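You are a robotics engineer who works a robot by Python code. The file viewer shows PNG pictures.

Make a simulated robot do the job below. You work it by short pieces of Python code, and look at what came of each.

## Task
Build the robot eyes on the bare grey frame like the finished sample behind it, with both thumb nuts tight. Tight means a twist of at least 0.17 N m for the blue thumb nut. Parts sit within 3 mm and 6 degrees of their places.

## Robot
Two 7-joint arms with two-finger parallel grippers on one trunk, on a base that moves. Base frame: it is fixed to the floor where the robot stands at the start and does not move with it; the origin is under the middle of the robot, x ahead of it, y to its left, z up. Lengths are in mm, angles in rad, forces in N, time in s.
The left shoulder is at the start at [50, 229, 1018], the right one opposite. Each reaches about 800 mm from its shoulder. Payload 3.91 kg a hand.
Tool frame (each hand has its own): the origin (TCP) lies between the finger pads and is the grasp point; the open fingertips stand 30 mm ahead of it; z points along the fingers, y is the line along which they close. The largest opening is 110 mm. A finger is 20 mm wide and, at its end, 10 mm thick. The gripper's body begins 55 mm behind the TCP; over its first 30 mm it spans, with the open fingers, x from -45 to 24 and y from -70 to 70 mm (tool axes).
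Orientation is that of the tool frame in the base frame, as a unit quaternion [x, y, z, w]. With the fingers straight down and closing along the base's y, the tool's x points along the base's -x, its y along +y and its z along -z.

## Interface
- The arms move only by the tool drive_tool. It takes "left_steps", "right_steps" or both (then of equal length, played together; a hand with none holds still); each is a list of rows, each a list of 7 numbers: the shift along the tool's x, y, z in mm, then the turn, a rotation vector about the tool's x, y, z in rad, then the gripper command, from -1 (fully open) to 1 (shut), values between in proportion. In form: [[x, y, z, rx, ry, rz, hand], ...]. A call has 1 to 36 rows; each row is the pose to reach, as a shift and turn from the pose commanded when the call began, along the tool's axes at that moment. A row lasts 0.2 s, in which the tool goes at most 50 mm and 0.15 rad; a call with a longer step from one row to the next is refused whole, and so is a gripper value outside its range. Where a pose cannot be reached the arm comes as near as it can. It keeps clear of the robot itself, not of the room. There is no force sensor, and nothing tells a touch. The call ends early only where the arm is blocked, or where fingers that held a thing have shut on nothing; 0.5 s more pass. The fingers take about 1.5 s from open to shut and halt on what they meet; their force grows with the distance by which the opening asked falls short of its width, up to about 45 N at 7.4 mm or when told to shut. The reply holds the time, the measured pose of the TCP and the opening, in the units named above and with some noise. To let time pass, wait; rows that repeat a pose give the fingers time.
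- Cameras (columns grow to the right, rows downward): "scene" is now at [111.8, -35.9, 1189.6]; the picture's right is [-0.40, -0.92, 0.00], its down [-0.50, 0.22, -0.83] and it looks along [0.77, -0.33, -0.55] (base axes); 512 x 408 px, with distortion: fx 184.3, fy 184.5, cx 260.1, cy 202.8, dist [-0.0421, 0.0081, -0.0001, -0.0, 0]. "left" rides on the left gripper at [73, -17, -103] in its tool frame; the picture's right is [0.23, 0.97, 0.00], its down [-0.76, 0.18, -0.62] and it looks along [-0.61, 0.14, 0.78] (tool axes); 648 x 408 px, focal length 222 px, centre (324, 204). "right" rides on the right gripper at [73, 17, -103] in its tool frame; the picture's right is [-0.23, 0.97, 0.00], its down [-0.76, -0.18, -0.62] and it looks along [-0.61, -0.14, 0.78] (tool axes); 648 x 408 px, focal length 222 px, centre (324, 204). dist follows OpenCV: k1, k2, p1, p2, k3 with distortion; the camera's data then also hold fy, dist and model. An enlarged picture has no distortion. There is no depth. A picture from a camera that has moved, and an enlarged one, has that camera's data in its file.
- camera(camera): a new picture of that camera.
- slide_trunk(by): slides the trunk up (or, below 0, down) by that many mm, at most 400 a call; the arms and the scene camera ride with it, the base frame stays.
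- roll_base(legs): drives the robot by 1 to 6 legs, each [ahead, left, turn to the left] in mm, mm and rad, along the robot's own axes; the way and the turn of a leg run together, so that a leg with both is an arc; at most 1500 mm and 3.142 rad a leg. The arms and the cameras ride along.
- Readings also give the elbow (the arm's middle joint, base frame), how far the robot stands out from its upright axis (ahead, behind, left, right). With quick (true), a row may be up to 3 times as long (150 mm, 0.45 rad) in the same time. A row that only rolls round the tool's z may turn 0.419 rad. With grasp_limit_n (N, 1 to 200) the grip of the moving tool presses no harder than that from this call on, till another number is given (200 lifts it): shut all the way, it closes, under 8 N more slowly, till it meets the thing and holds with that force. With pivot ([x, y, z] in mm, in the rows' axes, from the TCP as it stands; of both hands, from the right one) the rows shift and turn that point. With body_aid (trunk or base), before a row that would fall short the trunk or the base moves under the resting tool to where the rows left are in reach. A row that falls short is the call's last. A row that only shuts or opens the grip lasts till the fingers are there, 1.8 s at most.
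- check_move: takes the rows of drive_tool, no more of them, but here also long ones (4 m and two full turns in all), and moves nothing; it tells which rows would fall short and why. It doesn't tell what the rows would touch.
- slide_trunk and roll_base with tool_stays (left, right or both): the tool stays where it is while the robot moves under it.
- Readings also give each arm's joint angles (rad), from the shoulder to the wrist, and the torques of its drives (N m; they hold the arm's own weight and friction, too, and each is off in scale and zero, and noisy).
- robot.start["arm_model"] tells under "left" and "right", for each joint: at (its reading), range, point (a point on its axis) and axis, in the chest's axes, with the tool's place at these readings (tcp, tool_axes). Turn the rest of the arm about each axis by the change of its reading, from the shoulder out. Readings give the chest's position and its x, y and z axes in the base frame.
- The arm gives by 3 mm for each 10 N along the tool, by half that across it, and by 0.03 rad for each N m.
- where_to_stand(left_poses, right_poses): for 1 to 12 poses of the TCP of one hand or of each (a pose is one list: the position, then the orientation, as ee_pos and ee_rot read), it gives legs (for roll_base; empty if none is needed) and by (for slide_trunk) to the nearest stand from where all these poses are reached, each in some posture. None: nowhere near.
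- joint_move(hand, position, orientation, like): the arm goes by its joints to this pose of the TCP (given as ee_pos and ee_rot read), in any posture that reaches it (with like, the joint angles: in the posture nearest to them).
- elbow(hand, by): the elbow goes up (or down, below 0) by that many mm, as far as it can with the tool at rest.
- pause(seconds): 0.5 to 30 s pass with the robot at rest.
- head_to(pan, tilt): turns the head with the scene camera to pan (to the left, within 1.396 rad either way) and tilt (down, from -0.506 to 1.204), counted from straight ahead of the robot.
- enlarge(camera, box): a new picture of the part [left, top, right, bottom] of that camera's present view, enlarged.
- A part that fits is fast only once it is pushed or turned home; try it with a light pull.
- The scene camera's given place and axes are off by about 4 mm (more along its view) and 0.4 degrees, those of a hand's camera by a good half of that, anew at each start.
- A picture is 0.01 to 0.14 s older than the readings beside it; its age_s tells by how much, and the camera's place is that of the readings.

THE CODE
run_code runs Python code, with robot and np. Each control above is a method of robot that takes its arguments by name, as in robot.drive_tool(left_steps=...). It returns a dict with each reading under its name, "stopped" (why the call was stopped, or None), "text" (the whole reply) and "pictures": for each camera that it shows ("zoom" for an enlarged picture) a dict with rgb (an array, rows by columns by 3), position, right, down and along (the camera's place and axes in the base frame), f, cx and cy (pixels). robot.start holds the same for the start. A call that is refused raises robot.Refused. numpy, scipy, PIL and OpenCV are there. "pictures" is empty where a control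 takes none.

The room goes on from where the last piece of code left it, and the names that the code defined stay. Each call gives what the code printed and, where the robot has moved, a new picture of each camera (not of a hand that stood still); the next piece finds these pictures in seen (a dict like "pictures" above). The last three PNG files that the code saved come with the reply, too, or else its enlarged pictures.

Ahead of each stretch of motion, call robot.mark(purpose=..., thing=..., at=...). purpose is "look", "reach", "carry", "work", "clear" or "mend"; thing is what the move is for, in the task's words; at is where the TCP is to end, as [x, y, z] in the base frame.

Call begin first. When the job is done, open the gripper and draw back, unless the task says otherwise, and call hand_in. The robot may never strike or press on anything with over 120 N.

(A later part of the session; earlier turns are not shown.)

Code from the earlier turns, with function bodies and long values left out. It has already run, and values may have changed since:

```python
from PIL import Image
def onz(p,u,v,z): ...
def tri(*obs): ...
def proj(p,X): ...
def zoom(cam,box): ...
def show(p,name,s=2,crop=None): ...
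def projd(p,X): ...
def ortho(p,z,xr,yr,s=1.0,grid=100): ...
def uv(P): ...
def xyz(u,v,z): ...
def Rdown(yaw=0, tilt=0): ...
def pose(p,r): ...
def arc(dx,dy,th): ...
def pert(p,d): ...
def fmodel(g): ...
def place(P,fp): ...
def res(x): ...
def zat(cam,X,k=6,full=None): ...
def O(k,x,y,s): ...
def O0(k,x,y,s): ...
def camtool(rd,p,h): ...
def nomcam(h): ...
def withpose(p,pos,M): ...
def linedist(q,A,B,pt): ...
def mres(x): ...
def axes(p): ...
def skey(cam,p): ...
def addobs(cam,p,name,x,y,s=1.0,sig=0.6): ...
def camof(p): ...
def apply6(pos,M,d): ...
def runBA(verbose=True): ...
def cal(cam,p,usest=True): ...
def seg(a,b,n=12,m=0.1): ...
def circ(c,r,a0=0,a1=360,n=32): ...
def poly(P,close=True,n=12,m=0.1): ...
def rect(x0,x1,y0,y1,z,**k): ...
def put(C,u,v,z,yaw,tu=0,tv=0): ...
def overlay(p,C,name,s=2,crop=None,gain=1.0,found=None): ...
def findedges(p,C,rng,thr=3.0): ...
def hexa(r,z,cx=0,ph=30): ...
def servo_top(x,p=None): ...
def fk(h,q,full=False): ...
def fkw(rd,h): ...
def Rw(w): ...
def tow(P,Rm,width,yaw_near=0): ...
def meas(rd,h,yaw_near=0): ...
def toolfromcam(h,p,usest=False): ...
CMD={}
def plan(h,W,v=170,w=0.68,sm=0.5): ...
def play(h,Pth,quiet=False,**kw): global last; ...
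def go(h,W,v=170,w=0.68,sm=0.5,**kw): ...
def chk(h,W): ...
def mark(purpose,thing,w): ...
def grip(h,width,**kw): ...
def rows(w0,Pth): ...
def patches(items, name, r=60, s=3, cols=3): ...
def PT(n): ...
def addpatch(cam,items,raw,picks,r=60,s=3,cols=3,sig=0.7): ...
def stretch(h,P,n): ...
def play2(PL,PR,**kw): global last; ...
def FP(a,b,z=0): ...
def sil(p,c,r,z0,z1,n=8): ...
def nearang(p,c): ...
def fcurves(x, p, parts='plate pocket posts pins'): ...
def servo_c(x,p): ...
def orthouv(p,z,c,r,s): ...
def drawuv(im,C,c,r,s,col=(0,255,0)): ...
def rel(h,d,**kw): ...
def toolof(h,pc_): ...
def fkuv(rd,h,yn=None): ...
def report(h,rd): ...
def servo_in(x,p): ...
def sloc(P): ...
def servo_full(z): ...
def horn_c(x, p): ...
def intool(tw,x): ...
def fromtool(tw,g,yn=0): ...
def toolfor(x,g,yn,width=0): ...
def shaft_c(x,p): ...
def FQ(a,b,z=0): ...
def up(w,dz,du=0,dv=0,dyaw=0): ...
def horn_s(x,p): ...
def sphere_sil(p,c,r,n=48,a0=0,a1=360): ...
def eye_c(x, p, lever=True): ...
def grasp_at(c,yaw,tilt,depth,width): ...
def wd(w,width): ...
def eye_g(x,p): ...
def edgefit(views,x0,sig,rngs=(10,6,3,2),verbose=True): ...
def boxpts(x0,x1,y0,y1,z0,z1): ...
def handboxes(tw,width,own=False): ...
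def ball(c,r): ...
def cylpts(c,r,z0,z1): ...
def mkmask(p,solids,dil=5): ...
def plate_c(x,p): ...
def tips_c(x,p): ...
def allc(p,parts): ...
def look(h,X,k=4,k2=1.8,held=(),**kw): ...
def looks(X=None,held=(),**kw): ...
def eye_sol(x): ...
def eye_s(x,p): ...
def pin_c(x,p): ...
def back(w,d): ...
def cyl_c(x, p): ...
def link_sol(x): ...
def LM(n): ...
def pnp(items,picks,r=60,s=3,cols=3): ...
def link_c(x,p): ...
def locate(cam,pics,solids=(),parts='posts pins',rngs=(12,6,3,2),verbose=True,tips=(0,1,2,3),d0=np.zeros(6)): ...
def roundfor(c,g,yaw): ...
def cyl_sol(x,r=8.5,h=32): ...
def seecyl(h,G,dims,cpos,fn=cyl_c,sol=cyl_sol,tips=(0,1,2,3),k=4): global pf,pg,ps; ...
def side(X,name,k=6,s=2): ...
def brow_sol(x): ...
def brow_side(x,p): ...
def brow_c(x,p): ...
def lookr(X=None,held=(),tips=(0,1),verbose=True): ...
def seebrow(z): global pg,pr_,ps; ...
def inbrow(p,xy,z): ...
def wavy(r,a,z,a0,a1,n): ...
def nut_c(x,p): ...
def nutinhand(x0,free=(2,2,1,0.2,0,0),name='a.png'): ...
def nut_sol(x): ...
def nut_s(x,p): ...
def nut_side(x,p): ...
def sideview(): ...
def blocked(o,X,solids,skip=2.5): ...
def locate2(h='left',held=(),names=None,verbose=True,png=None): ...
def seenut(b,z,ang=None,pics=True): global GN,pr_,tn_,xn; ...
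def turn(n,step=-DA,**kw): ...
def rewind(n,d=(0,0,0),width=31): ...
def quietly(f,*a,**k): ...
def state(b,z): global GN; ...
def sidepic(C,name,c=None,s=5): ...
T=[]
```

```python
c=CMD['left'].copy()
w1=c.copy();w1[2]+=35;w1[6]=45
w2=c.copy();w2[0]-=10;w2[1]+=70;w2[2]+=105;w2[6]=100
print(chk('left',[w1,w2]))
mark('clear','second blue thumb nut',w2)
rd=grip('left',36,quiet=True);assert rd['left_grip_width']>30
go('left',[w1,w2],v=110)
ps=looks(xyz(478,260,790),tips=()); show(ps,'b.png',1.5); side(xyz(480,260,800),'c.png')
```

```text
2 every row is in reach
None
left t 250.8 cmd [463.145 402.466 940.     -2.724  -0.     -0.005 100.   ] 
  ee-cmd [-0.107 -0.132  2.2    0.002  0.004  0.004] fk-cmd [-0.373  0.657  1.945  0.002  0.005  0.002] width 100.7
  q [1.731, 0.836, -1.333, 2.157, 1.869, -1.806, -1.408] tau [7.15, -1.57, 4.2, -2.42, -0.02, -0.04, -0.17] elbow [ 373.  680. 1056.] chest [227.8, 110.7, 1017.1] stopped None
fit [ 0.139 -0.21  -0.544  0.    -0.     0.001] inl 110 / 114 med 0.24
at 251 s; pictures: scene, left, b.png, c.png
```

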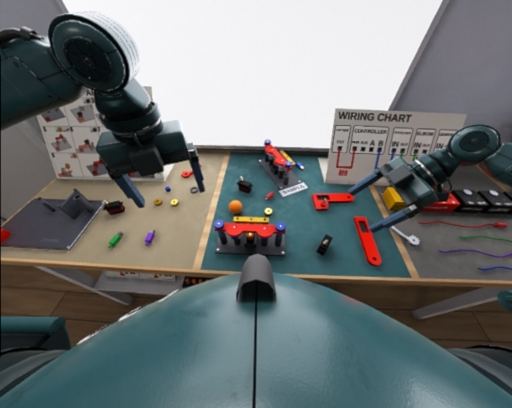

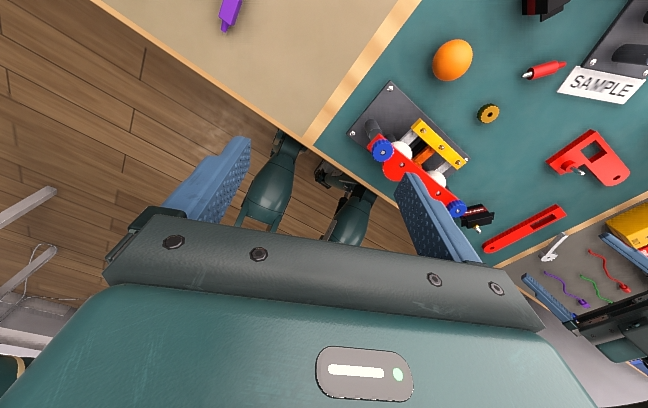

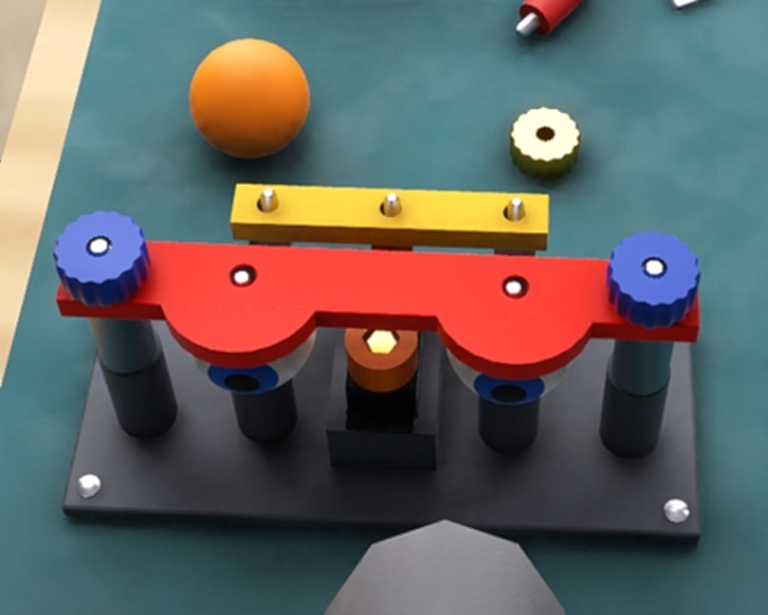

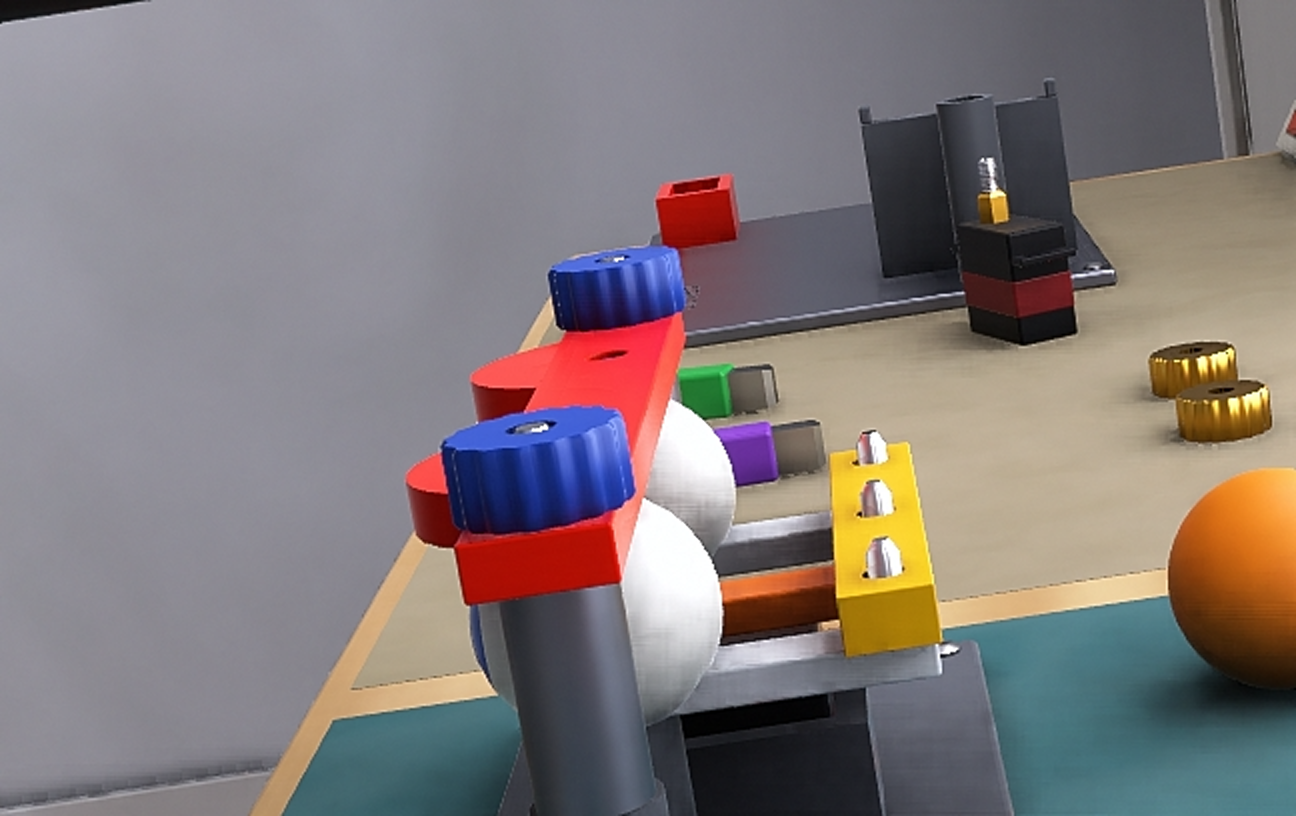

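```python
a=robot.enlarge(camera='scene',box=[240,128,320,192])['pictures']['zoom']['rgb']
b=robot.enlarge(camera='left',box=[320,80,540,220])['pictures']['zoom']['rgb']
r=robot.camera(camera='right')['pictures']['right']['rgb']
Image.fromarray(a).resize((a.shape[1]*2,a.shape[0]*2),Image.LANCZOS).save('a.png')
Image.fromarray(b).resize((b.shape[1]*2,b.shape[0]*2),Image.LANCZOS).save('b.png')
Image.fromarray(r).resize((r.shape[1]*2,r.shape[0]*2),Image.LANCZOS).save('c.png')
```

```text
at 251 s; pictures: a.png, b.png, c.png
```

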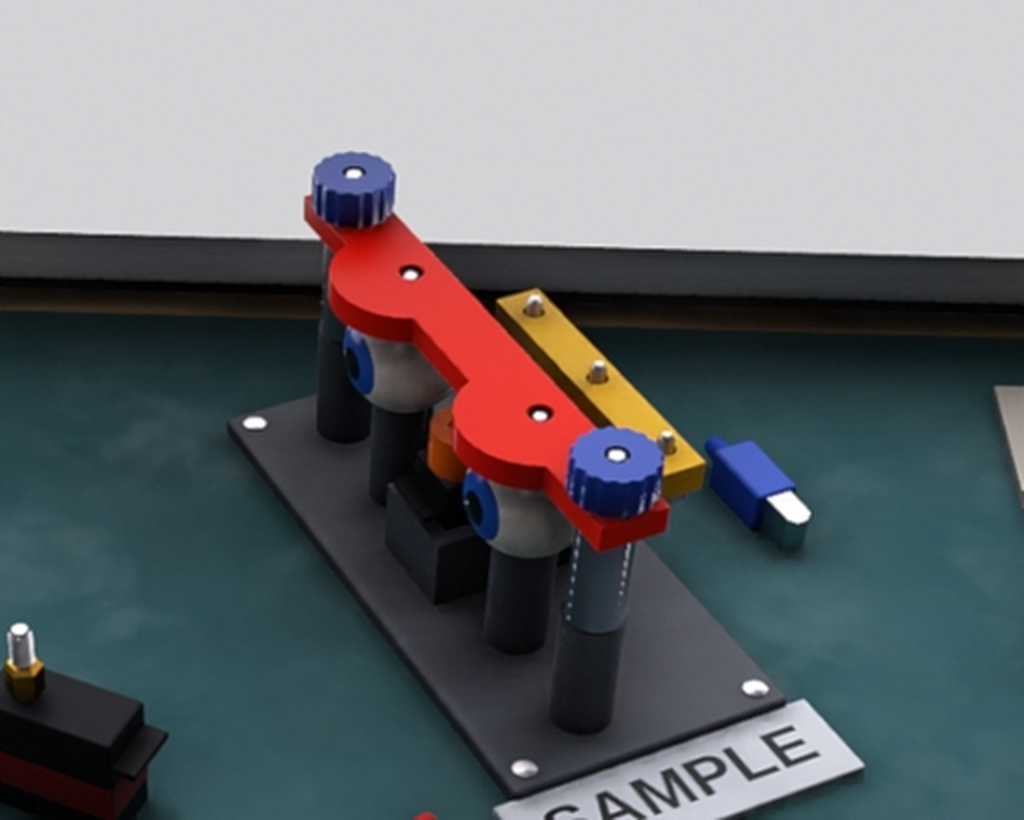

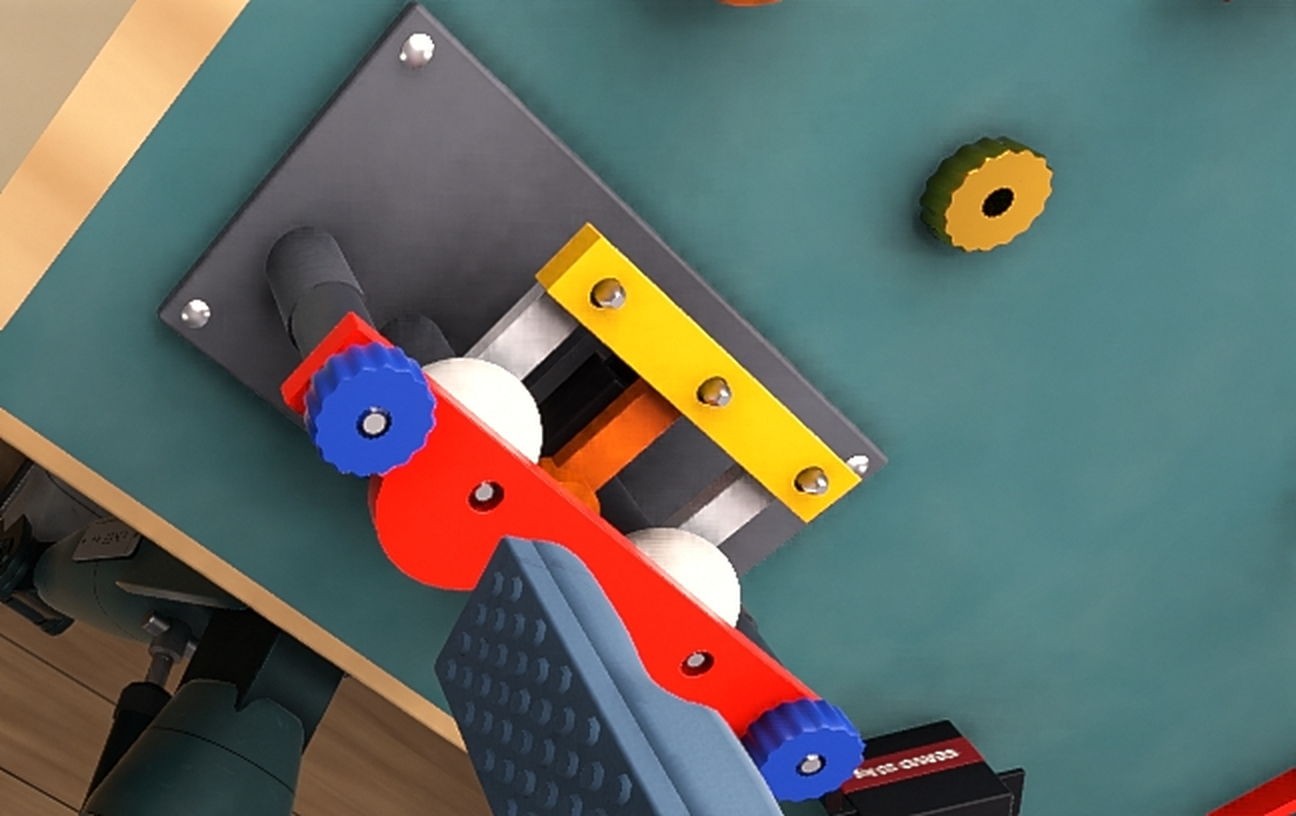

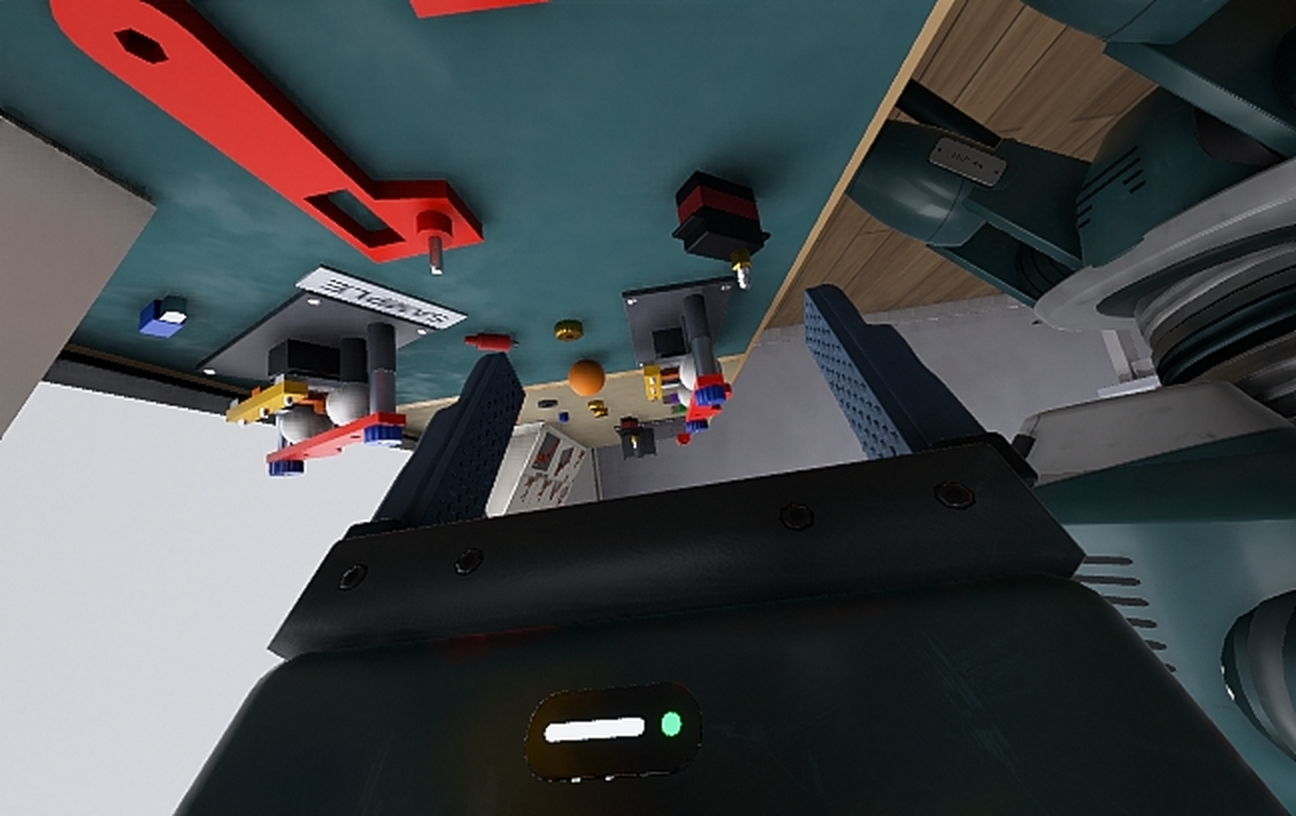

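Request:
hand_in()

```text
Handed in.
```

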